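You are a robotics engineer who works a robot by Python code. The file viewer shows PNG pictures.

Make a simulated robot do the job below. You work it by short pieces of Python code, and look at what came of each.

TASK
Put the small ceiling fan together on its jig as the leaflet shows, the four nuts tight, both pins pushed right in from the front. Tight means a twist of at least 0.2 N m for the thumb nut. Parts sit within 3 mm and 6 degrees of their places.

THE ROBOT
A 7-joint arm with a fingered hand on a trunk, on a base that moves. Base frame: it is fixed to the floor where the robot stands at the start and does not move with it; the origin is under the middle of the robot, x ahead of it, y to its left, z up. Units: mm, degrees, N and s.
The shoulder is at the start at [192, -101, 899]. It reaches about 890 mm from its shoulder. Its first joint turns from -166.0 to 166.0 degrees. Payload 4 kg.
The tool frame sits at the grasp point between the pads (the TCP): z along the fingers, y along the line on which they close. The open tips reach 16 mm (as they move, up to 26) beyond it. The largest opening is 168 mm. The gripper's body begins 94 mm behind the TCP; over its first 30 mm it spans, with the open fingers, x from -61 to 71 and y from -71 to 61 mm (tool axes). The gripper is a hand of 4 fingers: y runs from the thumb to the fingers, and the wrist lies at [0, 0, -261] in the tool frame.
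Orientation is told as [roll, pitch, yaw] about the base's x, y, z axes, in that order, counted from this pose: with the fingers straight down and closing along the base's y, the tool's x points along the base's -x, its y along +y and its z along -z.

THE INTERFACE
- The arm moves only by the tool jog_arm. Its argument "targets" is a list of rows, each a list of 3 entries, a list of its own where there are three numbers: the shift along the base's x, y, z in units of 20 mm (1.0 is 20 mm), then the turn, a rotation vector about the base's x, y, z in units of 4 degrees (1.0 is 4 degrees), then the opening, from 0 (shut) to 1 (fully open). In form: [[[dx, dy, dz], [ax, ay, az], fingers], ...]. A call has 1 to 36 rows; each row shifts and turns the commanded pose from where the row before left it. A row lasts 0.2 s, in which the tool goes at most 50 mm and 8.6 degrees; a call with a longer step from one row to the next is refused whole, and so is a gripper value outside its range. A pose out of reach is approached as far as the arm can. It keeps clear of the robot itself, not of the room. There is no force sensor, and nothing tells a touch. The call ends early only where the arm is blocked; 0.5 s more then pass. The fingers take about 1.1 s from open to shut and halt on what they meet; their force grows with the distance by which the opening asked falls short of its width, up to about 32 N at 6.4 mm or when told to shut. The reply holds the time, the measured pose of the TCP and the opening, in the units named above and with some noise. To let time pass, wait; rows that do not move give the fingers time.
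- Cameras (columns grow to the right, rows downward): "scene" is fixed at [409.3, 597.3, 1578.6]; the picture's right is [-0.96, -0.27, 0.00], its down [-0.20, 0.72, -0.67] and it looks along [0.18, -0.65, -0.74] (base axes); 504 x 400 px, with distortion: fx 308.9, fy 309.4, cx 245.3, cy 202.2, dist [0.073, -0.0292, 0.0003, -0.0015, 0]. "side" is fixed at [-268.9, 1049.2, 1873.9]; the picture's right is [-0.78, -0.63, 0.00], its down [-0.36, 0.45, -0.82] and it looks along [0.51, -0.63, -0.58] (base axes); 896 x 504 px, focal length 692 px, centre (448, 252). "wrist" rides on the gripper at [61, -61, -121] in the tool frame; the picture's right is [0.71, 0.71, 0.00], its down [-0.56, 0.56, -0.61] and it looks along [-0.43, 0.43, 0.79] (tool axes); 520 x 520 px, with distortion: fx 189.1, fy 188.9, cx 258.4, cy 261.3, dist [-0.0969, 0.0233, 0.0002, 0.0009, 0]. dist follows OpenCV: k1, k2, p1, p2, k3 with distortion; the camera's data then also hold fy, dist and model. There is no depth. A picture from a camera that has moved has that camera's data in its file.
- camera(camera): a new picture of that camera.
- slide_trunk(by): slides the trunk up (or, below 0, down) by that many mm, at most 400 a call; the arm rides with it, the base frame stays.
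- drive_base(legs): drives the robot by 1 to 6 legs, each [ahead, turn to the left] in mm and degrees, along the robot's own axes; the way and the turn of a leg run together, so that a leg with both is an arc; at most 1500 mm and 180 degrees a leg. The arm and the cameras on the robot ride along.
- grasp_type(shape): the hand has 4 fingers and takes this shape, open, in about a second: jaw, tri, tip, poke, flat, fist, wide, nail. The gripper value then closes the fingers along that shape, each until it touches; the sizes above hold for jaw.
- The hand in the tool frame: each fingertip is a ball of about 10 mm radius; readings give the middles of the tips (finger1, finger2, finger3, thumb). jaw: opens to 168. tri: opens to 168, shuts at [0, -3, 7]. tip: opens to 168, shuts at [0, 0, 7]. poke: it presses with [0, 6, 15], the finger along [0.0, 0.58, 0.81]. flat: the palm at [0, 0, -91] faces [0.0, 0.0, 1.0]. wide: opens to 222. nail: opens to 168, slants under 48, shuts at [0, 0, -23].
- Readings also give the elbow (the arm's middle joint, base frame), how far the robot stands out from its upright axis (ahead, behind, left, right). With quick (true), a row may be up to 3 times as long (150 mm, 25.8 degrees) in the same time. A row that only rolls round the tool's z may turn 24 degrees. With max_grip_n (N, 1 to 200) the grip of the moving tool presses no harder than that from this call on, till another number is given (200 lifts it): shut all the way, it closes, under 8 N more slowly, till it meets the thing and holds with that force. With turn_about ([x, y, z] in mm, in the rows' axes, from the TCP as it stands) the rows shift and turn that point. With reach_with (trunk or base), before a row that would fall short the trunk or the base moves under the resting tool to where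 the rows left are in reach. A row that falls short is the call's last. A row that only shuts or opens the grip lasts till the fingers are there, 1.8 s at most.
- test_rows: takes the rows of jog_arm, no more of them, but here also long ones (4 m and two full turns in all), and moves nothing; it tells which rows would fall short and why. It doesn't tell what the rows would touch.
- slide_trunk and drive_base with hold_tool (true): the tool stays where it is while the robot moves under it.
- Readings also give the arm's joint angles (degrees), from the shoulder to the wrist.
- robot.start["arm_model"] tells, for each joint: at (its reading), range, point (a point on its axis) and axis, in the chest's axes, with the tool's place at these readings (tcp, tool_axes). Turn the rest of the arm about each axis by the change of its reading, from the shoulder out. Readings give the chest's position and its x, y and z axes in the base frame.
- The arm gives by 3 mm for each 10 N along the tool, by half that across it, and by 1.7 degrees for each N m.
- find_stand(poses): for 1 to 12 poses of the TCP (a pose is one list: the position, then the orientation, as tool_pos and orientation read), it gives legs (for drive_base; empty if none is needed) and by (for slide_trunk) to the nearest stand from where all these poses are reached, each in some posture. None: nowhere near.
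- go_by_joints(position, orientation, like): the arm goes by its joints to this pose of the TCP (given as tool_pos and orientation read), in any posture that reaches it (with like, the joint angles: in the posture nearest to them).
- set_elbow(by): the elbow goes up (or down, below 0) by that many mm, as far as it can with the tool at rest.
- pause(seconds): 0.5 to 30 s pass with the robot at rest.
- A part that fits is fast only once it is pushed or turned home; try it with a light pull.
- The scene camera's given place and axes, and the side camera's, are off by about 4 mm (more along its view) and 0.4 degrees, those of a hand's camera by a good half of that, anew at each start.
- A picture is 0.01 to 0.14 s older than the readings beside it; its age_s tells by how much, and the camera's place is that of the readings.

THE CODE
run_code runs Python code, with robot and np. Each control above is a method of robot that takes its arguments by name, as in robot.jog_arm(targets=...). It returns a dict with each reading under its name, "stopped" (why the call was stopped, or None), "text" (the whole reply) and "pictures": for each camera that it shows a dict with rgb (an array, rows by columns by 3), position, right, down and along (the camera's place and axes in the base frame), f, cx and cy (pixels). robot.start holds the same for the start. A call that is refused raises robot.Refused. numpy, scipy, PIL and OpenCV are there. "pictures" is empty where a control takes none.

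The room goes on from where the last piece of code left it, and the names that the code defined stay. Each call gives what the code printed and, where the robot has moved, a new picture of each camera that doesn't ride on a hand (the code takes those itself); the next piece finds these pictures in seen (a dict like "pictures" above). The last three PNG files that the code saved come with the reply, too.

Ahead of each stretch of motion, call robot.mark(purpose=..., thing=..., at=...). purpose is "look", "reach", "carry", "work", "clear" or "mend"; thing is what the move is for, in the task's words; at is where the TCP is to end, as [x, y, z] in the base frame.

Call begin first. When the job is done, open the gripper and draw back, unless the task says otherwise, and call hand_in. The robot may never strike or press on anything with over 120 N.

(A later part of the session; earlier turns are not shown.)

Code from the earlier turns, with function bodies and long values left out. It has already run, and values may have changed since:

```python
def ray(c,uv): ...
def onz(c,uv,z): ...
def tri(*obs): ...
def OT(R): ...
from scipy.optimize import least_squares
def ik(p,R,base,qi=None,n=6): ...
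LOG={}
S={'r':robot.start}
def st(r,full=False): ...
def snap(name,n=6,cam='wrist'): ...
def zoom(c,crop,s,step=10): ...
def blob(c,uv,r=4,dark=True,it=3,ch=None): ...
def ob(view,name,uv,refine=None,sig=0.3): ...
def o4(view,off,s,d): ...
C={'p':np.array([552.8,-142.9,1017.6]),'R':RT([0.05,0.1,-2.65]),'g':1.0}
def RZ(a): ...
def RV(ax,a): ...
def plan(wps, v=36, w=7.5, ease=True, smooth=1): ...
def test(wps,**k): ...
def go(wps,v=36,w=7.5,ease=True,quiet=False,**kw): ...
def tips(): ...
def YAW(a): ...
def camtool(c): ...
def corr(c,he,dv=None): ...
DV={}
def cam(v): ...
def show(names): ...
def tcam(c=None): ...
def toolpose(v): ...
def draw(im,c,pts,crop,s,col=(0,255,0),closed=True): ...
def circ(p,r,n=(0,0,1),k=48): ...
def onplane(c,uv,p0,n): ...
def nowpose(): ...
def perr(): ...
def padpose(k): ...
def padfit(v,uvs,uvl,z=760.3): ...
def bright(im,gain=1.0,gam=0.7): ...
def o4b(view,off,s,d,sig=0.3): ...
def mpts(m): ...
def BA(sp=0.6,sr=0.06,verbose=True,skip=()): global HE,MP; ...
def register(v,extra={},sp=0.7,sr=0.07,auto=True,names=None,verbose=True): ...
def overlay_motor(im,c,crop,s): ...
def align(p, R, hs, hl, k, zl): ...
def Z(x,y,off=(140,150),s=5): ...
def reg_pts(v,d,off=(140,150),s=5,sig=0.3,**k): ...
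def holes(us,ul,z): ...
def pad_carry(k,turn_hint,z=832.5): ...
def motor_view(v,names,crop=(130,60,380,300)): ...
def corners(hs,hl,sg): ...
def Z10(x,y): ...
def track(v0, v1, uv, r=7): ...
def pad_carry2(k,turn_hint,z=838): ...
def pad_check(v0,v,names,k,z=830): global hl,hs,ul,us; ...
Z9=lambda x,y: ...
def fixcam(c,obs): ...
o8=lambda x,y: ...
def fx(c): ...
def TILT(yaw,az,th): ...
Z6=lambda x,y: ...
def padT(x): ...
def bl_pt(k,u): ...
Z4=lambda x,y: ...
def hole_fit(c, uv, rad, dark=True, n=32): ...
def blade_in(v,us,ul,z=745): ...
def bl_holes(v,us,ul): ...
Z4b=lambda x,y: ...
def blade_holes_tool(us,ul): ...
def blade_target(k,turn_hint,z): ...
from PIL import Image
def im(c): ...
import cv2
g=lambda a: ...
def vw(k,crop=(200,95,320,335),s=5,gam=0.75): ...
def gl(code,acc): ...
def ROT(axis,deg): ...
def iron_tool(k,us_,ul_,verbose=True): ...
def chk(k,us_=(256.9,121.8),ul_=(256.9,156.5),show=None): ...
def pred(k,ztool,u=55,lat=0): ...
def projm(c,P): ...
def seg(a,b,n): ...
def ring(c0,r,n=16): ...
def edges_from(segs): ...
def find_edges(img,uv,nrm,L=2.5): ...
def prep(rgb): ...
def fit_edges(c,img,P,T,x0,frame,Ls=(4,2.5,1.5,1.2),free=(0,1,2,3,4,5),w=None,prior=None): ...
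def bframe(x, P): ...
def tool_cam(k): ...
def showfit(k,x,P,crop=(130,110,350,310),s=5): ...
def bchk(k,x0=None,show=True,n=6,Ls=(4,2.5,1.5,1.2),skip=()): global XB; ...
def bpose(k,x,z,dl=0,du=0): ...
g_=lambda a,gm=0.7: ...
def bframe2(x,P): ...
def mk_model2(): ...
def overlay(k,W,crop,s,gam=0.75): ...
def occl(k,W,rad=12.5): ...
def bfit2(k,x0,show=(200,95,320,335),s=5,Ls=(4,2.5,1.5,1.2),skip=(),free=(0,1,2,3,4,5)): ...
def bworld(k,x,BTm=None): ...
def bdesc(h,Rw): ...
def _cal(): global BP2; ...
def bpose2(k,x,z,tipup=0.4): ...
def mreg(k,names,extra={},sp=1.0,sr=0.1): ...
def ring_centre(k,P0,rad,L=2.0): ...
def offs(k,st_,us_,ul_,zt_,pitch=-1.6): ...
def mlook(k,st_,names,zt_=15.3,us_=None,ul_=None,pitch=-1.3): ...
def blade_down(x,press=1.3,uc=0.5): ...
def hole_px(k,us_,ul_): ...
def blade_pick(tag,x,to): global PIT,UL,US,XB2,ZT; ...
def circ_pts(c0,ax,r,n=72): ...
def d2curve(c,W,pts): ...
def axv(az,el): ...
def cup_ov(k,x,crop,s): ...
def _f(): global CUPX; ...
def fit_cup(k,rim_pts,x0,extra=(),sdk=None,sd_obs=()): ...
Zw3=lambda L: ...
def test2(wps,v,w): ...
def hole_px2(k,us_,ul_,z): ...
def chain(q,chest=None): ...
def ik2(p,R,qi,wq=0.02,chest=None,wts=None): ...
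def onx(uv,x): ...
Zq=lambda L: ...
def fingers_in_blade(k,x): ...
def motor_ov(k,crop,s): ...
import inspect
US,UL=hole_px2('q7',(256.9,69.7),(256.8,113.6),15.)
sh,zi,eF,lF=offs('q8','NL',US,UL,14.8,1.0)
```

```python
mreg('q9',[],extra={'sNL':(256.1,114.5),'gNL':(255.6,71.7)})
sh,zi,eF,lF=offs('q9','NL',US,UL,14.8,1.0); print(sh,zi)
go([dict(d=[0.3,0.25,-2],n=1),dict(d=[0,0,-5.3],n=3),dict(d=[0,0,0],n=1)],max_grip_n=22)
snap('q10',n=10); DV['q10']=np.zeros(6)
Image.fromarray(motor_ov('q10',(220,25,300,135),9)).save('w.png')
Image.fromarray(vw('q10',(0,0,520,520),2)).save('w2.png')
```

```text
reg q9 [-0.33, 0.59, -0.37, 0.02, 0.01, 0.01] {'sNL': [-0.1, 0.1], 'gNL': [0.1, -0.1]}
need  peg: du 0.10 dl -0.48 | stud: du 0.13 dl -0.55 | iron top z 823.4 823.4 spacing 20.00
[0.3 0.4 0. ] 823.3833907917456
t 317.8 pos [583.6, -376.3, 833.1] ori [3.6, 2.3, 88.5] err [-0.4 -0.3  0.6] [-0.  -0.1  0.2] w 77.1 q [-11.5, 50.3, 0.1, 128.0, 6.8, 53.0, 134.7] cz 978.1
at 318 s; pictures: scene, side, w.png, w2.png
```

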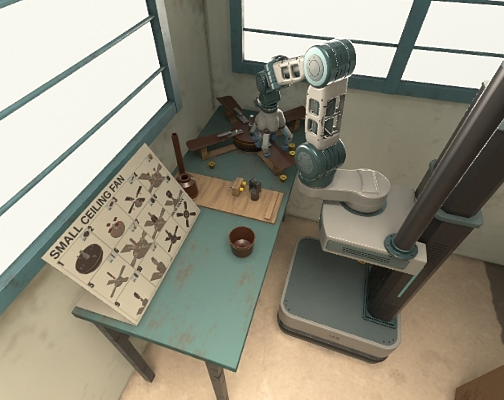

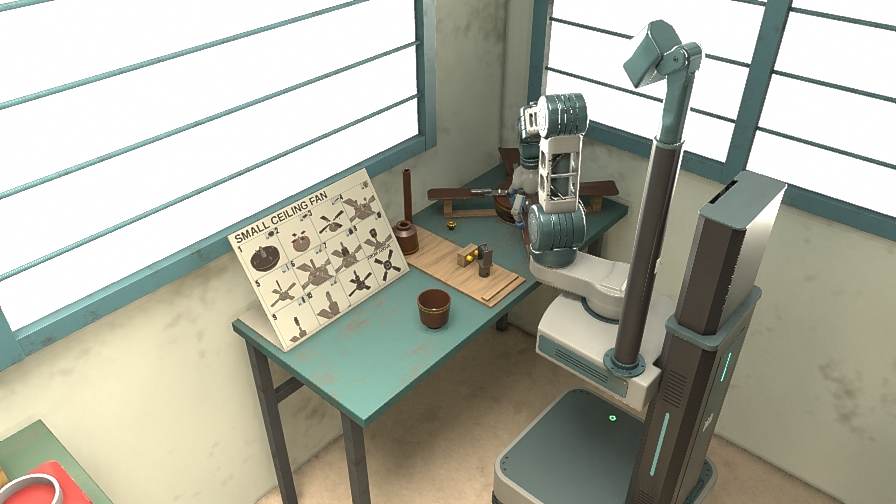

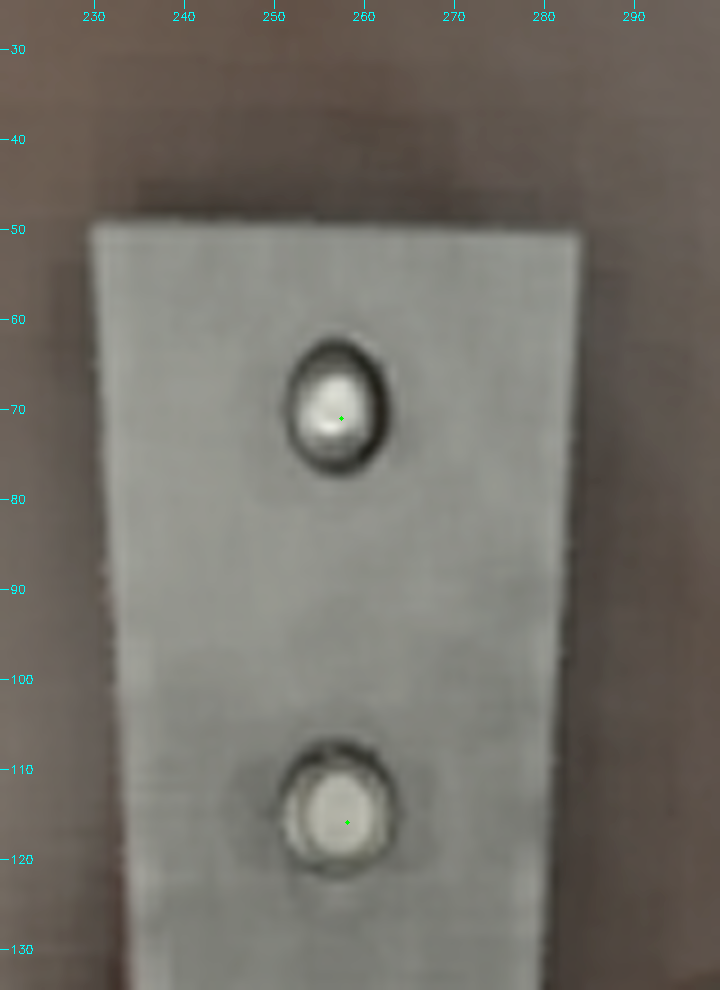

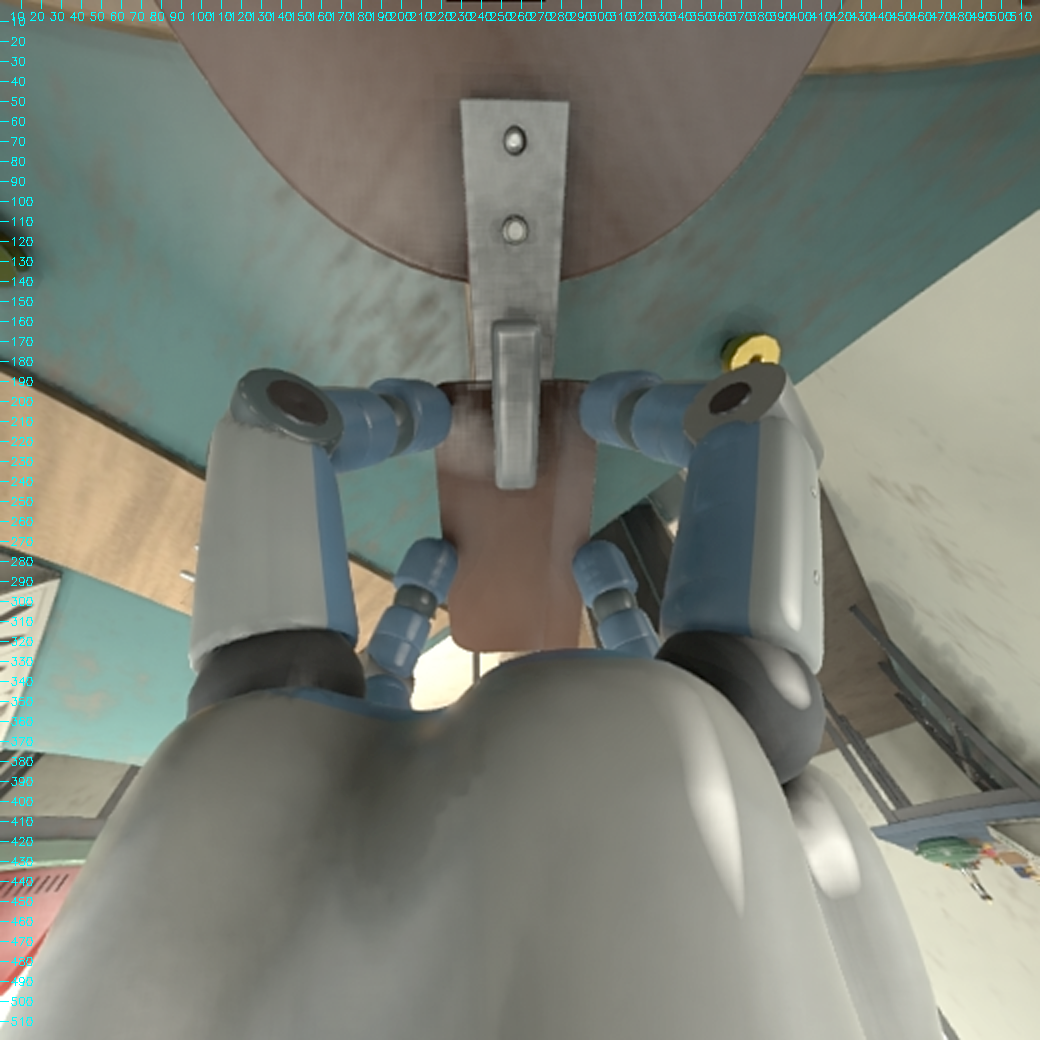

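```python
go([dict(d=[0,0,-0.8],n=1)],max_grip_n=22,quiet=True)
robot.mark(purpose='clear',thing='blade',at=[584,-376,885])
go([dict(d=[0,0,0],g=104,n=4),dict(d=[0,0,0],n=2)],quiet=True)
snap('q11',n=6); DV['q11']=np.zeros(6)
Image.fromarray(vw('q11',(130,20,390,340),3)).save('w.png')
print(S['r']['text'])
```

```text
time_s: 320.6
tool_pos: [582.7, -374.7, 831.2]
orientation: [3.6, 2.4, 88.5]
grip_width: 104.5
shape: jaw
fingertips: [[60.8, -0.1, 7.1], [0.9, 62.9, 6.3], [-62.1, -0.1, 6.3], [-0.4, -62.5, 7.2]]
joint angles: [-11.6, 50.3, 0.3, 128.1, 6.8, 52.7, 134.8]
elbow: [417.7, -196.4, 1236.7]
joints allow a turn about the tool's z of: [40.0, -340.0]
trunk travel left (down, up): [-463.0, 127.0]
robot x, y, heading: [168.5, -192.4, -2.7]
stands out: [518.0, 255.0, 267.0, 267.0]
chest position: [169.8, -192.4, 978.1]
chest axes: [[0.9989, -0.0467, 0.0], [0.0467, 0.9989, 0.0], [0.0, 0.0, 1.0]]
at 321 s; pictures: scene, side, w.png
```

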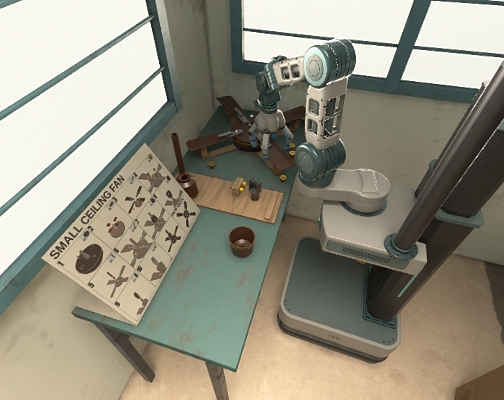

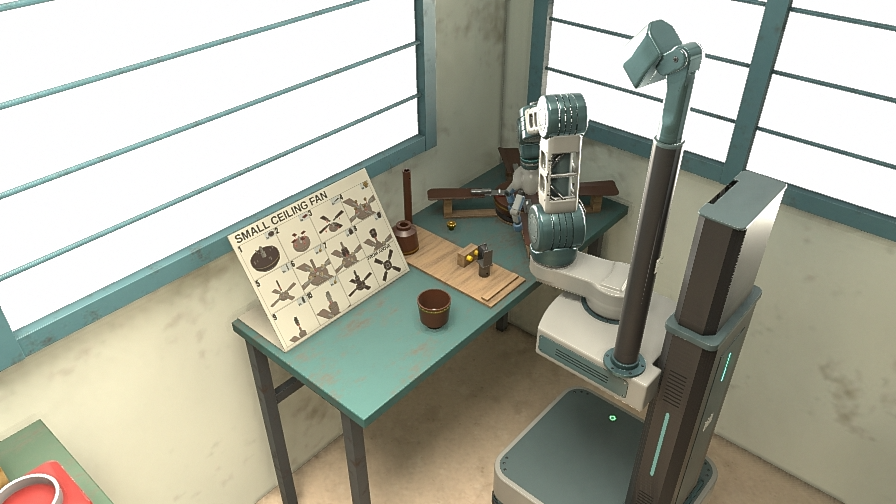

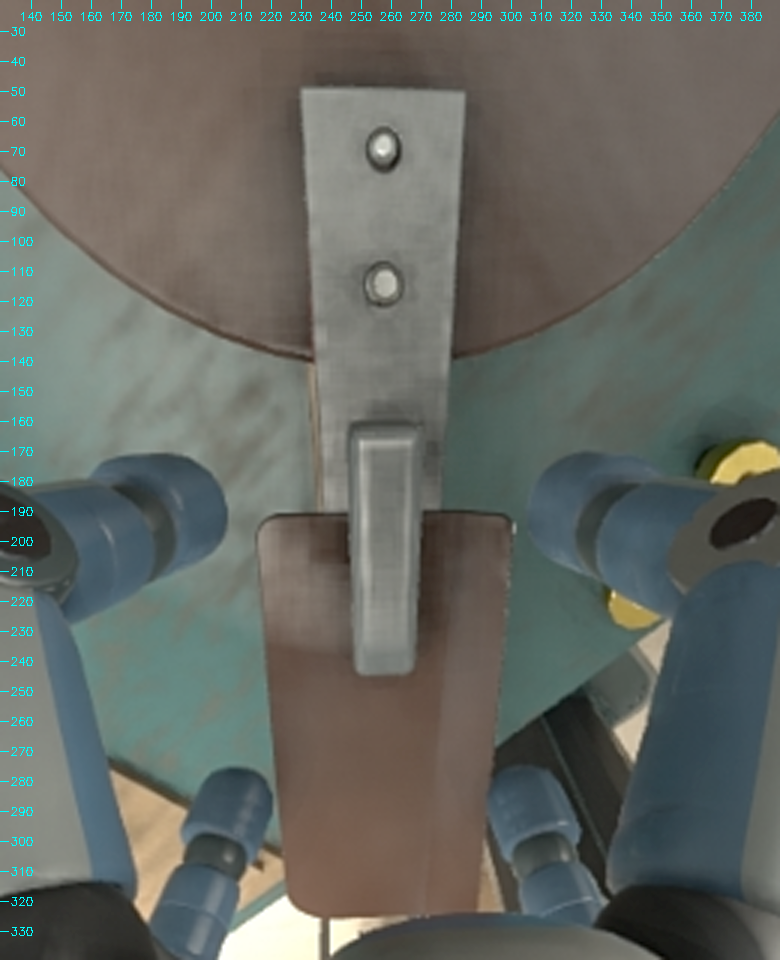

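```python
for k,c in LOG.items():
    r=c.get('read')
    if r and c['rgb'].shape[0]==520: print(k,r.get('shape'),r['grip_width'],[round(x) for x in r['tool_pos']],[round(x) for x in r['orientation']],end=' | ')
print()
print(robot.start['text'][:3000])
```

```text
w0 jaw 167.9 [380, 70, 1017] [0, 0, 0] | d1 jaw 167.9 [472, -434, 1017] [0, 0, -49] | d2 jaw 167.9 [553, -143, 1018] [0, 0, -3] | d3 tip 167.9 [553, -143, 1018] [0, 0, -3] | a1 tip 53.4 [516, -95, 849] [0, 0, -92] | a2 tip 55.8 [522, -86, 764] [0, 0, -92] | a3 tip 65.2 [524, -86, 765] [1, 0, -120] | a4 tip 55.0 [522, -88, 764] [0, 0, -120] | a5 tip 58.9 [522, -87, 765] [0, 0, -120] | a6 tip 59.3 [522, -86, 765] [0, 0, -81] | a7 tip 49.4 [521, -86, 765] [0, 0, -81] | a8 tip 49.0 [522, -86, 805] [0, 0, -81] | m1 tip 48.9 [689, -477, 905] [0, 0, -105] | m2 tip 48.9 [731, -537, 863] [0, 0, -105] | m3 tip 48.7 [734, -540, 837] [0, 0, -104] | m4 tip 48.7 [736, -541, 829] [0, 0, -103] | m5 tip 49.3 [734, -539, 826] [0, 0, -103] | m6 tip 58.9 [736, -539, 824] [0, 0, -103] | b1 tip 61.1 [519, -124, 781] [0, 0, -61] | b2 tip 61.7 [523, -122, 765] [0, 0, -60] | b3 tip 49.1 [519, -123, 765] [0, 0, -60] | b4 tip 30.6 [738, -447, 836] [0, 0, -13] | b5 tip 30.6 [738, -447, 836] [0, 0, -13] | c1 tip 59.3 [520, -158, 804] [0, 0, -123] | c2 tip 59.4 [521, -159, 766] [0, 0, -124] | c3 tip 47.6 [519, -158, 765] [0, 0, -125] | c4 tip 48.6 [518, -161, 854] [0, 0, -125] | c5 tip 48.3 [738, -450, 846] [0, 0, -79] | c6 tip 48.3 [740, -448, 835] [0, 0, -79] | c7 tip 48.8 [740, -448, 825] [0, 0, -79] | c8 tip 59.6 [740, -447, 824] [0, 0, -79] | e1 tip 58.2 [516, -196, 784] [0, 0, -117] | e2 tip 58.2 [517, -194, 766] [0, 0, -118] | e3 tip 45.8 [516, -195, 767] [0, 0, -118] | e4 tip 58.4 [516, -195, 766] [0, 0, -118] | e5 tip 49.0 [517,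 -194, 766] [0, 0, -118] | e6 tip 49.6 [518, -195, 866] [0, 0, -118] | e7 tip 49.6 [646, -446, 842] [0, 0, 9] | e8 tip 49.6 [646, -445, 825] [0, 0, 9] | e9 tip 59.9 [646, -445, 825] [0, 0, 9] | f1 jaw 3.1 [919, -426, 787] [10, -10, -28] | f2 jaw 4.1 [922, -426, 764] [10, -10, -28] | f3 jaw 3.8 [910, -428, 765] [10, -10, -28] | f4 jaw 4.1 [875, -477, 817] [10, -10, -65] | f5 nail 40.5 [870, -474, 863] [0, 0, -99] | f6 nail 40.4 [872, -474, 749] [0, 0, -102] | f7 nail 40.4 [872, -476, 730] [0, 0, -102] | f8 nail 0.0 [873, -475, 731] [0, 0, -102] | f9 nail 40.5 [874, -476, 732] [0, 0, -102] | g1 nail 42.0 [865, -474, 862] [0, 0, -102] | g2 tip 166.9 [865, -474, 861] [0, 0, -102] | g3 tip 29.7 [858, -468, 771] [0, 0, -104] | g4 tip 28.4 [862, -469, 757] [0, 0, -104] | g5 tip 29.4 [860, -469, 757] [0, 0, -103] | g6 tip 22.8 [861, -467, 758] [0, 0, -104] | g7 tip 19.5 [860, -468, 757] [0, 0, -103] | g8 tip 19.3 [858, -468, 763] [0, 0, -103] | g9 tip 19.3 [646, -535, 871] [0, 0, -136] | g10 tip 19.3 [649, -538, 845] [0, 0, -136] | g11 tip 19.3 [650, -538, 845] [0, 0, -136] | g12 tip 19.2 [650, -539, 838] [0, 0, -136] | g13 tip 37.1 [650, -539, 833] [0, 0, -136] | h1 jaw 46.1 [582, 6, 787] [0, 0, -40] | h2 jaw 46.1 [581, 4, 766] [0, 0, -40] | h3 jaw 35.7 [581, 3, 762] [0, 0, -40] | h4 jaw 34.9 [582, 4, 773] [0, 0, -40] | h5 jaw 35.3 [581, 3, 792] [0, 0, -40] | h6 jaw 0.0 [786, -590, 852] [0, 0, -92] | i1 jaw 43.1 [586, -38, 796] [0, 0, -34] | i2 jaw 43.1 [586, -38, 796] [0, 0, -34] | i3 jaw 43.1 [586, -38, 796] [0, 0, -34] | i4 jaw 35.2 [580, -39, 778] [0, 0, -68] | i5 jaw 34.8 [582, -36, 775] [-3, -2, -33] | i6 jaw 34.8 [582, -38, 768] [-3, -2, -33] | i7 jaw 34.9 [582, -35, 767] [-3, -2, -33] | i8 jaw 25.0 [582, -35, 767] [-3, -2, -33] | i9 jaw 25.0 [583, -37, 779] [0, 0, -34]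 | i10 jaw 25.0 [583, -37, 779] [0, 0, -34] | i11 jaw 24.7 [582, -6, 771] [0, 0, -34] | j1 tip 168.2 [573, -8, 792] [0, 0, -78] | j2 tip 73.0 [573, -10, 762] [0, 0, -77] | j3 tip 57.0 [572, -9, 761] [0, 0, -77] | j4 tip 57.2 [573, -7, 784] [0, 0, -77] | j5 tip 57.2 [591, -67, 902] [0, 0, -81] | j6 tip 0.0 [778, -583, 854] [1, 0, -136] | k1 jaw 167.3 [694, -313, 890] [0, 0, -93] | k2 jaw 41.5 [697, -321, 777] [1, -1, -95] | k3 jaw 41.2 [695, -320, 759] [1, -1, -95] | k4 jaw 27.2 [694, -321, 760] [1, -1, -95] | k5 jaw 27.1 [701, -314, 775] [1, -1, -95] | k6 jaw 27.3 [744, -549, 848] [-1, 1, -92] | k7 jaw 27.3 [741, -547, 847] [-1, 1, -92] | k8 jaw 27.3 [739, -546, 840] [-1, 1, -92] | k9 jaw 27.3 [741, -546, 832] [-1, 1, -92] | l1 jaw 41.9 [523, 120, 780] [0, 0, -47] | l2 jaw 41.9 [523, 124, 759] [0, 0, -47] | l3 jaw 26.4 [523, 122, 760] [0, 0, -47] | l4 jaw 26.6 [522, 123, 775] [0, 0, -47] | l5 jaw 26.6 [743, -444, 850] [0, 0, -2] | l6 jaw 26.6 [743, -441, 848] [0, -1, -2] | l7 jaw 26.6 [745, -442, 840] [0, -1, -2] | l8 jaw 26.6 [744, -442, 834] [0, -1, -2] | n1 jaw 44.1 [525, 220, 779] [0, 0, -40] | n2a jaw 44.1 [527, 220, 758] [0, 0, -40] | n2b jaw 30.0 [526, 220, 759] [0, 0, -40] | n2c jaw 29.9 [526, 219, 775] [0, 0, -41] | n3 jaw 0.0 [638, -544, 850] [0, 0, 178] | o1 tip 166.9 [685, -275, 877] [0, 0, -128] | o2 tip 103.7 [680, -274, 786] [0, 0, -122] | o3 tip 71.4 [694, -252, 829] [0, 0, -122] | o4 tip 71.4 [568, 70, 837] [0, -27, -122] | o5 tip 70.0 [571, 71, 813] [0, -30, -122] | p1 jaw 167.0 [615, 334, 831] [0, 0, -47] | p2 jaw 105.6 [621, 336, 779] [0, 0, -47] | p3 jaw 105.6 [622, 335, 778] [0, 0, -47] | p4 jaw 105.6 [621, 336, 759] [0, 0, -47] | p5 jaw 76.6 [620, 336, 760] [0, 0, -47] | p6 jaw 76.9 [623, 332, 774] [0, 0, -47] | p7 jaw 76.9 [690, 134, 870] [0, 0, -135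] | p8 jaw 76.8 [572, -601, 853] [4, 2, 178] | p9 jaw 76.8 [572, -601, 847] [4, 2, 178] | p10 jaw 76.8 [570, -600, 848] [4, 2, 178] | p11 jaw 76.8 [571, -600, 841] [4, 2, 178] | p12 jaw 76.8 [570, -601, 833] [4, 2, 178] | q1 jaw 104.3 [654, -318, 894] [0, 0, -83] | q2 jaw 99.5 [654, -318, 781] [0, 0, -82] | q3 jaw 100.1 [654, -318, 758] [0, 0, -82] | q4 jaw 112.0 [655, -319, 757] [0, 0, -82] | q5 jaw 77.3 [654, -317, 760] [0, 0, -82] | q6 jaw 77.3 [646, -291, 870] [0, 0, -82] | q7 jaw 77.1 [582, -376, 848] [4, 2, 88] | q8 jaw 77.1 [584, -374, 846] [4, 2, 88] | q9 jaw 77.1 [583, -376, 840] [4, 2, 89] | q10 jaw 77.1 [584, -376, 833] [4, 2, 88] | q11 jaw 104.5 [583, -375, 831] [4, 2, 88] | 
time_s: 0.0
tool_pos: [380.4, 69.6, 1016.8]
orientation: [0.0, 0.0, -0.1]
grip_width: 167.9
shape: jaw
fingertips: [[93.3, 0.3, 6.5], [0.9, 93.4, 7.2], [-92.9, 0.4, 7.1], [0.2, -92.6, 7.8]]
joint angles: [37.3, -72.6, -13.9, 104.0, -23.9, 89.9, -30.9]
elbow: [169.9, -117.2, 1243.8]
trunk travel left (down, up): [-463.0, 127.0]
robot x, y, heading: [1.0, 1.9, -0.2]
stands out: [485.0, 255.0, 267.0, 267.0]
chest position: [0.4, 0.1, 979.3]
chest axes: [[1.0, 0.0, 0.0], [0.0, 1.0, 0.0], [0.0, 0.0, 1.0]]
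at 321 s; pictures: none, as the robot has not moved
```

```python
Image.fromarray(vw('n2c',(110,150,410,370),4)).save('w.png')
print(LOG['n2c']['read']['fingertips'])
Image.fromarray(vw('k2',(110,150,410,370),4)).save('w2.png')
print(LOG['k2']['read']['fingertips'])
print(tcam()['position'] if 'position' in tcam() else tcam())
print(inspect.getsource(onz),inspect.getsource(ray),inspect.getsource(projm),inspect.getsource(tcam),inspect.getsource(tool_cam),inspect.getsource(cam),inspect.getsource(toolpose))
```

```text
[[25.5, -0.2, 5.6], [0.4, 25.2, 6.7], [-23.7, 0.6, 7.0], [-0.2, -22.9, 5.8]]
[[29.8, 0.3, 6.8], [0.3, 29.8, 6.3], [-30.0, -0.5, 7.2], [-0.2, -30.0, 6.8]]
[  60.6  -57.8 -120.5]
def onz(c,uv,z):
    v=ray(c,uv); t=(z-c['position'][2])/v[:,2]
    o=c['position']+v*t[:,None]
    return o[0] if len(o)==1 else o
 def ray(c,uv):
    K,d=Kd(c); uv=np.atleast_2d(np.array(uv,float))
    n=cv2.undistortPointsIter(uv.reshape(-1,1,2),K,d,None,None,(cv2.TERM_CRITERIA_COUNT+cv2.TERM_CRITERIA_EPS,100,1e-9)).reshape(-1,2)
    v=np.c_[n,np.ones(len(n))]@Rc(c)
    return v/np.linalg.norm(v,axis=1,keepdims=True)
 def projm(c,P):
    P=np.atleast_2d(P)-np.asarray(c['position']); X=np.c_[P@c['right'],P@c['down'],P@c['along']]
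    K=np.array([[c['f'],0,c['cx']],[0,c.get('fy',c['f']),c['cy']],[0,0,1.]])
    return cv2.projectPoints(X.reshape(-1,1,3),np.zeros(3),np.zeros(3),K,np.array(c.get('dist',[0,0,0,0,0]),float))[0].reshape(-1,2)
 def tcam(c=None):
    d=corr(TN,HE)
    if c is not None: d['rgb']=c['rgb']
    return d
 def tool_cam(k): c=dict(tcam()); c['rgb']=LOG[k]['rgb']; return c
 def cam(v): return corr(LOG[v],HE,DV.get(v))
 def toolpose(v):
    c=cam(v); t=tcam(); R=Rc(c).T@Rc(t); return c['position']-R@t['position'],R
at 321 s; pictures: w.png, w2.png
```

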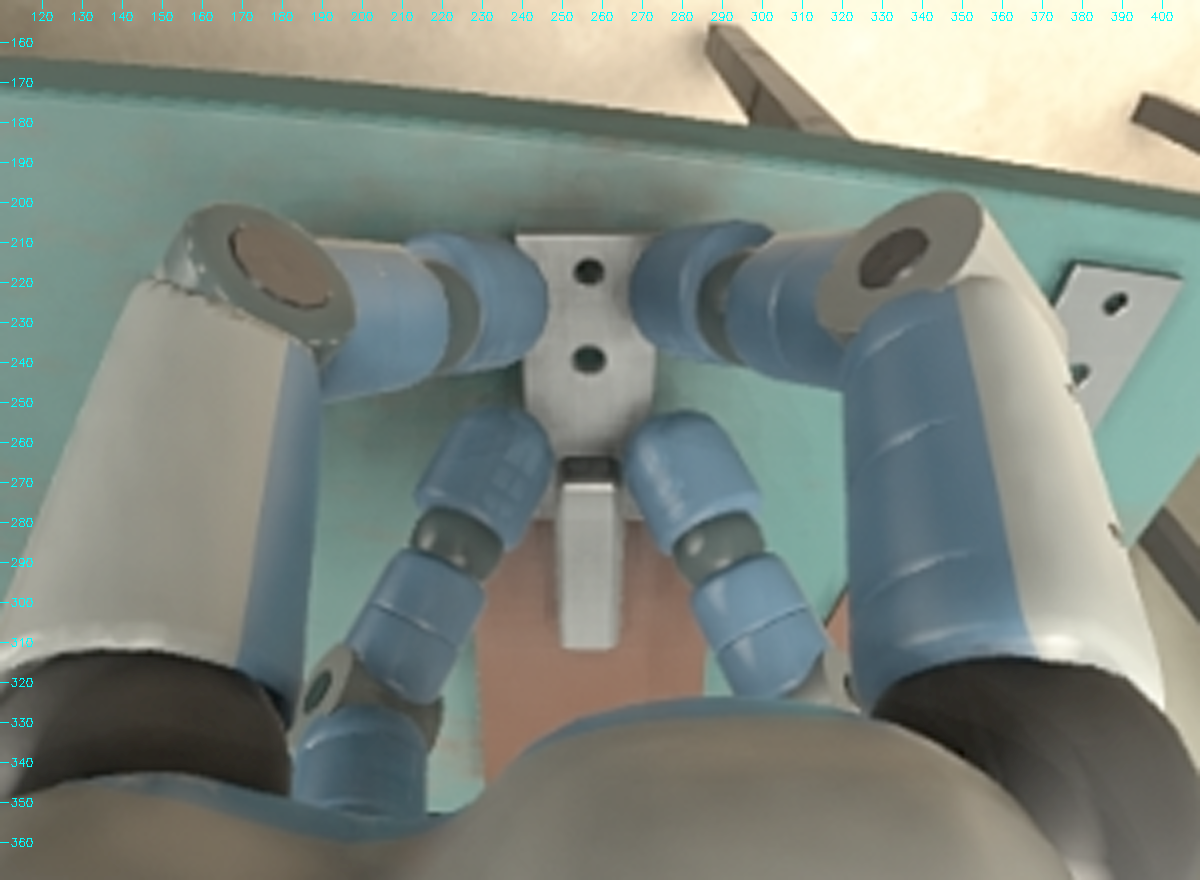

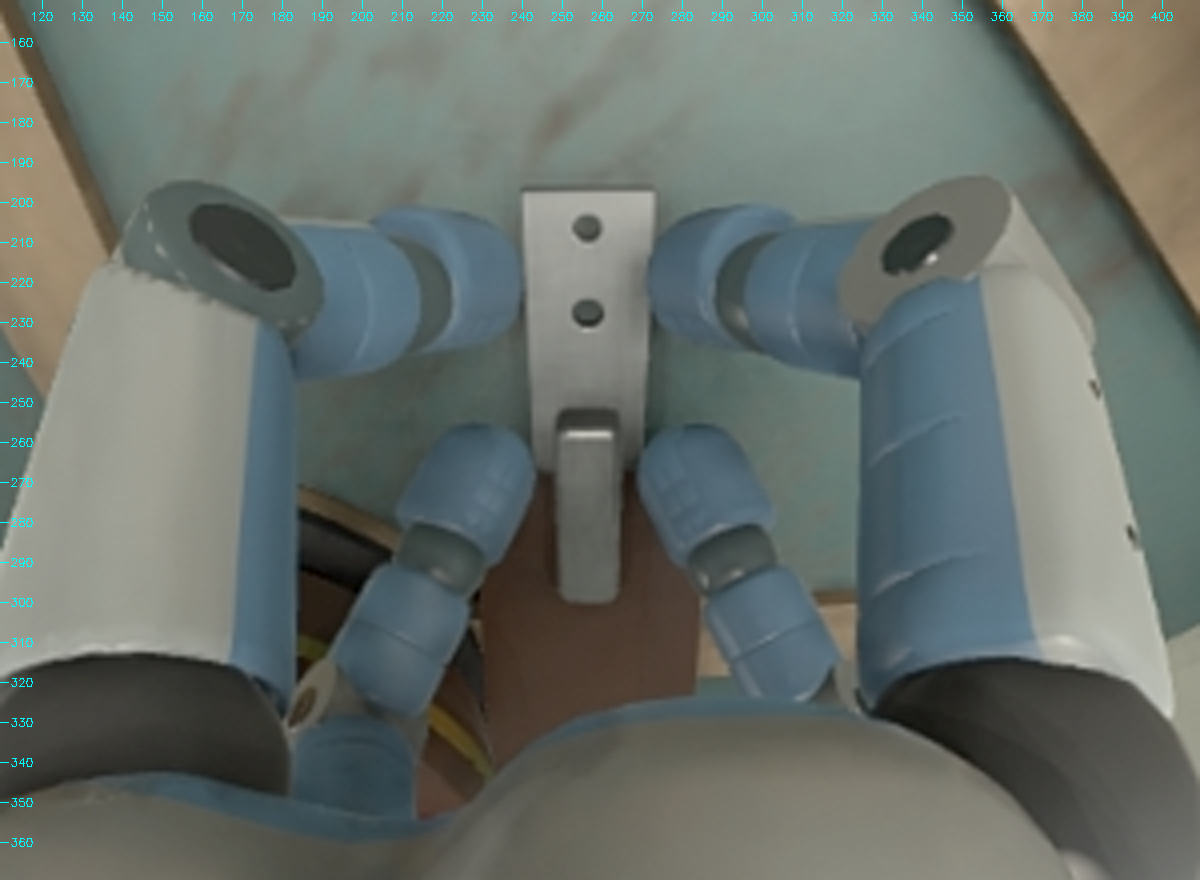

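```python
T=tcam()
def symfit(u1,u3,x0=(60,10,-45)):
    o=least_squares(lambda x:np.r_[projm(T,[x[0],-x[1],x[2]])[0]-u1,projm(T,[-x[0],-x[1],x[2]])[0]-u3],x0); return o.x,o.fun
print('n2c knuckle',symfit((333,213.5),(189,321.5)))
print('k2 knuckle',symfit((339,210.5),(185.3,326)))
# distal joint (grey) of far fingers: f3 plane y=0, f2 plane x=0
def onplane(uv,n,d=0):
    v=ray(T,uv)[0]; n=np.array(n,float); t=(d-T['position']@n)/(v@n); return T['position']+v*t
print('n2c DIP f3',onplane((224.5,284),(0,1,0)),'f2',onplane((288.5,285),(1,0,0)))
print('k2 DIP f3',onplane((220,288),(0,1,0)),'f2',onplane((292,289),(1,0,0)))
for h in (8,10,12):
    print(h,'f1 cap',onplane((333,213.5),(0,1,0),-h),'edge',[onplane(u,(0,1,0),-h) for u in [(350,198),(314,228),(354,206),(335,228)]],'thumb cap',onplane((179.5,215.5),(1,0,0),h))
```

```text
n2c knuckle (array([ 60.1,   9.1, -40.4]), array([-0.2, -0.3,  0.4,  0.5]))
k2 knuckle (array([ 62.9,  10. , -43.2]), array([-0.1, -0.1,  0.1,  0.1]))
n2c DIP f3 [-35.9   0.  -11.2] f2 [ -0.   38.2 -10.7]
k2 DIP f3 [-41.7  -0.  -11.7] f2 [  0.   42.4 -12.4]
8 f1 cap [ 60.1  -8.  -39. ] edge [array([ 70. ,  -8. , -37.2]), array([ 49.3,  -8. , -39. ]), array([ 68.7,  -8. , -44.5]), array([ 57.2,  -8. , -49.4])] thumb cap [  8.  -58.1 -37.8]
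10 f1 cap [ 60.2 -10.  -42.3] edge [array([ 69.6, -10. , -40.6]), array([ 49.7, -10. , -42.3]), array([ 68.4, -10. , -47.6]), array([ 57.4, -10. , -52.3])] thumb cap [ 10.  -58.1 -40.9]
12 f1 cap [ 60.2 -12.  -45.5] edge [array([ 69.2, -12. , -43.9]), array([ 50.2, -12. , -45.6]), array([ 68. , -12. , -50.6]), array([ 57.5, -12. , -55.1])] thumb cap [ 12.  -58.  -44.1]
at 321 s; pictures: none, as the robot has not moved
```

```python
NUT={'A':np.array([511.2,-491.8,761.6]),'B':np.array([500,-441.9,761.6]),'C':np.array([801,-286.3,761.6]),'D':np.array([507.7,-286,761.6])}
cands=[]
for k,c0 in LOG.items():
    if 'read' not in c0 or c0['rgb'].shape[0]!=520: continue
    c=cam(k)
    for n,P in NUT.items():
        d=P-c['position']; 
        if d@c['along']<0.3*np.linalg.norm(d): continue
        uv=projm(c,P-[0,0,5])[0]
        if 15<uv[0]<505 and 15<uv[1]<505:
            u,v=int(uv[0]),int(uv[1]); p=c['rgb'][v-8:v+9,u-8:u+9].astype(float)
            yel=((p[...,0]>1.5*p[...,2])&(p[...,1]>1.35*p[...,2])&(p[...,1]>0.72*p[...,0])).mean()
            if yel>0.4: cands.append((k,n,np.linalg.norm(d),np.degrees(np.arcsin(-d[2]/np.linalg.norm(d))),uv,yel))
cands.sort(key=lambda t:t[2])
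for t in cands[:45]: print(t[0],t[1],'dist %.0f elev %.0f'%t[2:4],t[4],'%.2f'%t[5])
```

```text
e9 A dist 205 elev 65 [364.4  73.4] 0.73
e8 A dist 205 elev 65 [364.1  73.6] 0.72
e3 D dist 212 elev 37 [226.2 307.1] 0.94
e5 D dist 212 elev 36 [224.4 309.4] 0.95
e2 D dist 213 elev 36 [224.9 309. ] 0.95
e4 D dist 214 elev 36 [225.1 308.6] 0.96
e7 A dist 220 elev 67 [355.5  77.7] 0.79
e9 B dist 220 elev 57 [395.  127.9] 0.84
e8 B dist 220 elev 57 [394.7 128. ] 0.80
e1 D dist 222 elev 40 [225.4 294.6] 0.94
p12 A dist 226 elev 57 [131.4 186.8] 0.49
o2 D dist 232 elev 39 [ 66.6 204.8] 0.90
b2 D dist 233 elev 32 [ 89.6 268.4] 0.94
e7 B dist 234 elev 59 [384.9 127.3] 0.87
p11 A dist 234 elev 57 [133.3 183.6] 0.65
b3 D dist 235 elev 32 [ 93.6 270.5] 0.93
q11 A dist 239 elev 52 [374.7 178.3] 0.67
p10 A dist 240 elev 59 [137.8 182. ] 0.76
q2 B dist 240 elev 36 [ 15.2 183.2] 0.91
p9 A dist 241 elev 58 [134.4 181.7] 0.74
q10 A dist 241 elev 52 [374.2 178.9] 0.78
c3 D dist 244 elev 31 [231.1 328.1] 0.96
g13 A dist 244 elev 52 [119.  173.6] 0.91
b1 D dist 244 elev 35 [104.9 262.6] 0.50
c2 D dist 244 elev 31 [227.8 327.6] 0.93
q6 D dist 245 elev 70 [174.7  88.2] 0.89
p8 A dist 245 elev 59 [135.8 179.7] 0.83
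g12 A dist 245 elev 53 [121.7 171.9] 0.92
q9 A dist 246 elev 53 [370.2 176.7] 0.88
p12 B dist 247 elev 50 [ 74.5 161.9] 0.87
g13 B dist 248 elev 51 [ 82.6 115.4] 0.84
g12 B dist 250 elev 52 [ 86.3 114.2] 0.84
g11 A dist 251 elev 54 [126.1 171.2] 0.92
g10 A dist 251 elev 55 [126.8 169.9] 0.92
q7 A dist 252 elev 54 [365.4 173.8] 0.92
q8 A dist 252 elev 54 [368.7 174.6] 0.92
o3 C dist 254 elev 48 [332.  256.3] 0.91
p11 B dist 254 elev 51 [ 78.6 159.4] 0.88
g11 B dist 255 elev 53 [ 92.9 115.8] 0.85
g10 B dist 256 elev 53 [ 93.7 114.2] 0.85
p10 B dist 259 elev 52 [ 85.3 158.5] 0.88
p9 B dist 261 elev 52 [ 81.4 158.1] 0.88
p8 B dist 265 elev 52 [ 83.9 156.4] 0.89
c1 D dist 266 elev 38 [230.4 302.8] 0.90
q1 D dist 267 elev 72 [192.4  60.7] 0.93
at 321 s; pictures: none, as the robot has not moved
```

```python
def tile(lst,h=22,s=11):
    ims=[]
    for k,uv in lst:
        u,v=int(round(uv[0])),int(round(uv[1])); ims.append(vw(k,(u-h,v-h,u+h,v+h),s))
    return np.hstack(ims)
a=tile([('e3',(226,307)),('e2',(225,309)),('c3',(231,328))],h=18,s=13)
b=tile([('b2',(90,268)),('o3',(332,256)),('e9',(364,73))],h=18,s=13)
Image.fromarray(np.vstack([a,b])).save('w.png')
```

```text
at 321 s; pictures: w.png
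```

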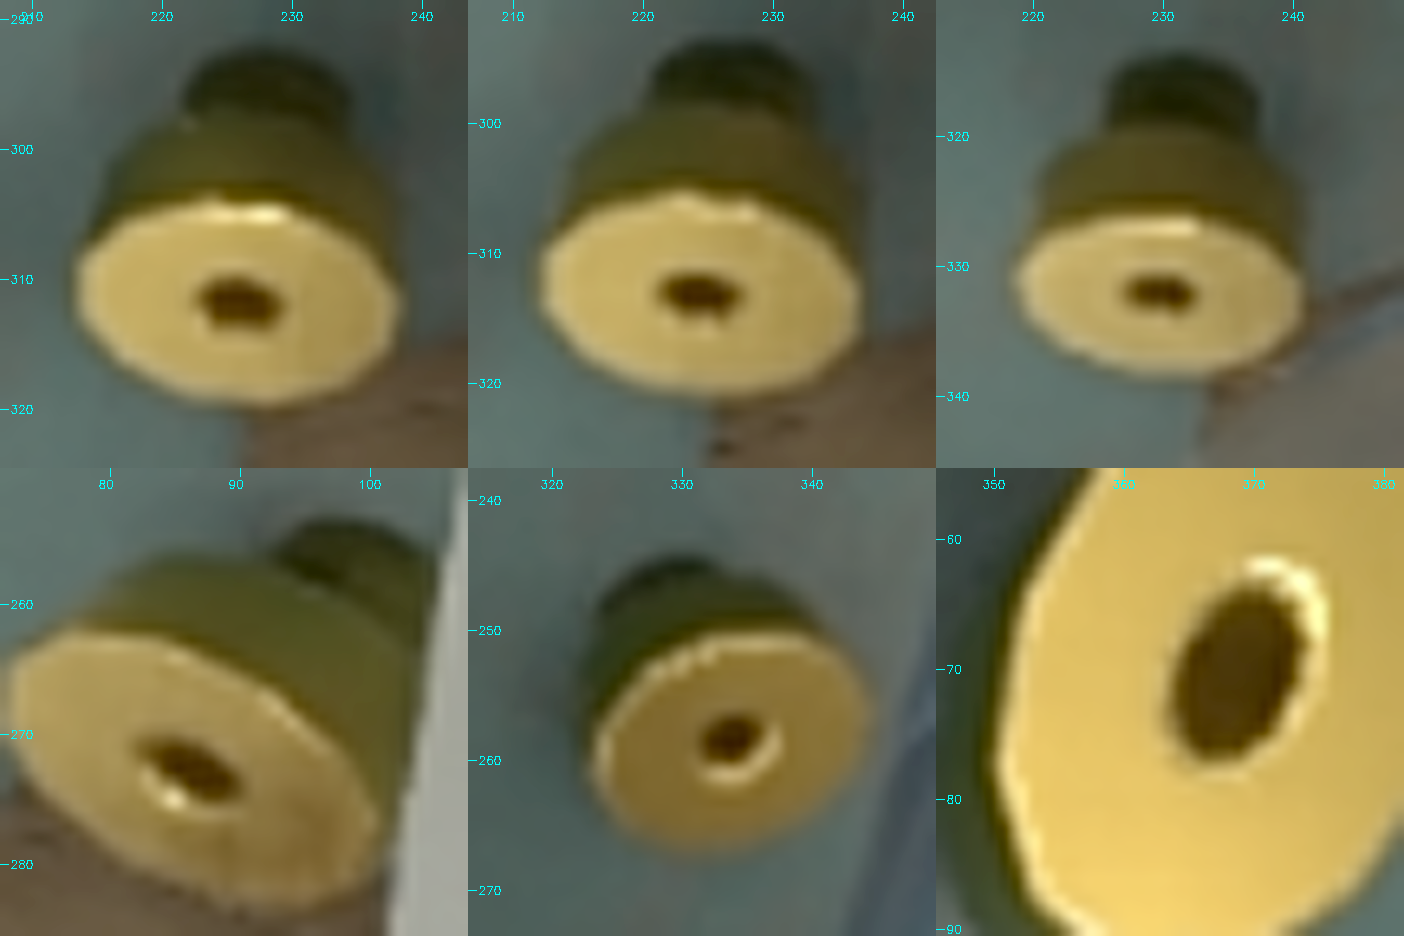

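```python
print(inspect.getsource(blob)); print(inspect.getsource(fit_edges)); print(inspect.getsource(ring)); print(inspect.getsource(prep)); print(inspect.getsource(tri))
def nut_hole(k,P):
    c=cam(k); uv=projm(c,P)[0]; u,v=int(round(uv[0])),int(round(uv[1])); d=np.linalg.norm(P-c['position']); h=int(10*189/d*1.3)+3
    p=c['rgb'][v-h:v+h+1,u-h:u+h+1].astype(float); g=p[...,1]
    top=np.percentile(g,80); m=(g>0.7*top).astype('uint8')
    from scipy import ndimage as ni
    f=ni.binary_fill_holes(m); hole=f&~m.astype(bool)
    if hole.sum()<3: return None
    lab,n=ni.label(hole); i=1+np.argmax([(lab==j+1).sum() for j in range(n)]); hm=ni.binary_dilation(lab==i)
    w=np.clip(0.85*top-g,0,None)*hm; yy,xx=np.mgrid[v-h:v+h+1,u-h:u+h+1]
    return np.array([(w*xx).sum()/w.sum(),(w*yy).sum()/w.sum()])
for n in 'ABCD':
    obs=[(t[0],nut_hole(t[0],NUT[n])) for t in cands if t[1]==n and t[5]>0.7]
    obs=[(k,u) for k,u in obs if u is not None]
    def res(P):
        out=[]
        for k,u in obs:
            c=cam(k); v=ray(c,u)[0]; d=P-c['position']; out.append(d-v*(d@v))
        return np.concatenate(out)
    o=least_squares(res,NUT[n],loss='soft_l1'); print(n,len(obs),o.x,np.round(np.linalg.norm(o.fun.reshape(-1,3),axis=1),1),[k for k,u in obs])
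```

```text
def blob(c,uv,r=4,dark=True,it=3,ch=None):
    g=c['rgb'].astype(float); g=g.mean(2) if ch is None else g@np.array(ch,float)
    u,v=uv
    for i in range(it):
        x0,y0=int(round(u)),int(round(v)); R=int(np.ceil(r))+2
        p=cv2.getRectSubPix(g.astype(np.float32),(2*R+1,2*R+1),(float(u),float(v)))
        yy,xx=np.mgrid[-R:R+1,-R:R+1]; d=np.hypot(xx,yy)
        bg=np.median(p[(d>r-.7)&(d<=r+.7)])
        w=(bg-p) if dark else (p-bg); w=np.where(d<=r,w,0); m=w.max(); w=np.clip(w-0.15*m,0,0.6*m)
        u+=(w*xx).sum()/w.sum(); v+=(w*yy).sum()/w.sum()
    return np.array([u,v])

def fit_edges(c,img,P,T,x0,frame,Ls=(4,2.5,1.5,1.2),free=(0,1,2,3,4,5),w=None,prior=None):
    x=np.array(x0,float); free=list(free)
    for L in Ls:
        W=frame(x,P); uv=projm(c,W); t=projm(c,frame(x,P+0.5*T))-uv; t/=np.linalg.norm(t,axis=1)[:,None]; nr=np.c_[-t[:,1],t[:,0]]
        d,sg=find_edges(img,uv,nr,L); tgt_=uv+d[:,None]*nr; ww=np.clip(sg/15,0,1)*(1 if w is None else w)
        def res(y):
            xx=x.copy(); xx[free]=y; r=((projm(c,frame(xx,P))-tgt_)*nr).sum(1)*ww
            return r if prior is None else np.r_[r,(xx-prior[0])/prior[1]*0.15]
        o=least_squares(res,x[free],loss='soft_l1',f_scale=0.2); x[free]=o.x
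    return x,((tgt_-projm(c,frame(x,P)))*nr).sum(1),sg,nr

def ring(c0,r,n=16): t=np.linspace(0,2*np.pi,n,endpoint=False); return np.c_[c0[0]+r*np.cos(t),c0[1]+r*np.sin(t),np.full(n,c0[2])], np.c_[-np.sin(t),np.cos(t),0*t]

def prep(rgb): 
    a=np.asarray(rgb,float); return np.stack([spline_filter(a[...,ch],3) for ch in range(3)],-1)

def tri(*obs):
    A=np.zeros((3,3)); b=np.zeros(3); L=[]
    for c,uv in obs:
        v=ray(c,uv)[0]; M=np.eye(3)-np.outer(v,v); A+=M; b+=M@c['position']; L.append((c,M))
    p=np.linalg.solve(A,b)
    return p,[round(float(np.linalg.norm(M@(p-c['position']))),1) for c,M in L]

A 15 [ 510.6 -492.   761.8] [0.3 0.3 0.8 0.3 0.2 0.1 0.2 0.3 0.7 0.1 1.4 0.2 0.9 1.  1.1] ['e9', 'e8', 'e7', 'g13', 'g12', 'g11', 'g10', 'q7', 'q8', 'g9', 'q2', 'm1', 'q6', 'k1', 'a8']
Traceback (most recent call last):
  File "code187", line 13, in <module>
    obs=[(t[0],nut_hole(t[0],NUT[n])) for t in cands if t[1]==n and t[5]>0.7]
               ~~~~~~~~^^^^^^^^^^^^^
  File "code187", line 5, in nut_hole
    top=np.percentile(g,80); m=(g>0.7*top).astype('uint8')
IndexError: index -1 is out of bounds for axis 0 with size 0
at 321 s; pictures: none, as the robot has not moved
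```

```python
def nut_hole2(k,P):
    try: return nut_hole(k,P)
    except Exception: return None
NOB={}
for n in 'ABCD':
    obs=[(t[0],nut_hole2(t[0],NUT[n])) for t in cands if t[1]==n and t[5]>0.6]
    obs=[(k,u) for k,u in obs if u is not None]; NOB[n]=obs
    def res(P):
        out=[]
        for k,u in obs:
            c=cam(k); v=ray(c,u)[0]; d=P-c['position']; out.append(d-v*(d@v))
        return np.concatenate(out)
    o=least_squares(res,NUT[n],loss='soft_l1'); print(n,len(obs),o.x,np.round(np.linalg.norm(o.fun.reshape(-1,3),axis=1),1),[k for k,u in obs])
    NUT[n]=o.x
# overlay a two-cylinder model
def nut_ov(k,P,rh=14,th=11,rn=7.5,H=22,h=18,s=13):
    c=cam(k); uh=nut_hole2(k,P)
    if uh is not None: P=onz(c,uh,P[2])
    uv=projm(c,P-[0,0,H/3])[0]; u,v=int(round(uv[0])),int(round(uv[1])); crop=(u-h,v-h,u+h,v+h); a=vw(k,crop,s,0.6).copy()
    for z,r,col in ((0,rh,(255,0,0)),(-th,rh,(255,0,255)),(-H,rn,(0,255,0))):
        for q in projm(c,ring(P+[0,0,z],r,36)[0]): cv2.circle(a,(int(round((q[0]+.5-crop[0])*s)),int(round((q[1]+.5-crop[1])*s))),1,col,-1)
    return a
a=np.hstack([nut_ov(k,NUT['D']) for k in ('e3','e2','c3')]); b=np.hstack([nut_ov('b2',NUT['D'],h=26,s=9),nut_ov('o3',NUT['C']),nut_ov('g13',NUT['A'],h=26,s=9)])
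Image.fromarray(np.vstack([a,b])).save('w.png')
```

```text
A 16 [ 510.7 -492.   762. ] [0.3 0.3 0.8 0.2 0.2 0.1 0.3 0.3 0.7 0.1 1.2 0.2 0.9 1.1 1.1 0.5] ['e9', 'e8', 'e7', 'g13', 'g12', 'g11', 'g10', 'q7', 'q8', 'g9', 'q2', 'm1', 'q6', 'k1', 'a8', 'j5']
B 20 [ 499.6 -442.3  761.9] [0.2 0.7 1.2 0.2 0.4 0.3 0.2 0.2 1.  0.5 0.7 0.3 0.4 0.3 0.8 0.5 1.  0.3 0.5 0.8] ['e9', 'e7', 'p12', 'g13', 'g12', 'p11', 'g11', 'g10', 'p10', 'p9', 'p8', 'g9', 'n3', 'm1', 'q6', 'q1', 'k1', 'd1', 'a8', 'j5']
C 25 [ 801.  -286.4  761.4] [ 0.9  0.6  0.9  0.2  0.5  0.4  0.3  0.8  0.9  8.3  0.7  8.3  1.7  0.9  5.   1.1  1.1  1.1  2.4  0.5  4.   6.2  6.4 10.8 10.3] ['o3', 'o1', 'k1', 'b4', 'b5', 'q6', 'm1', 'q1', 'c2', 'c3', 'i8', 'i7', 'i9', 'i10', 'i6', 'i3', 'i1', 'i2', 'i5', 'i11', 'h3', 'h4', 'h1', 'h5', 'l3']
D 25 [ 508.  -285.8  762.5] [0.5 0.7 0.2 0.4 0.2 1.6 0.6 0.5 1.2 0.9 0.7 0.5 0.5 1.  0.4 0.4 0.9 1.1 1.5 0.6 0.2 0.9 0.3 0.5 0.4] ['e3', 'e5', 'e2', 'e4', 'e1', 'o2', 'b2', 'b3', 'c3', 'c2', 'q6', 'c1', 'q1', 'o3', 'k1', 'c4', 'i4', 'j2', 'j3', 'j4', 'j1', 'd3', 'd2', 'd1', 'w0']
at 321 s; pictures: w.png
```

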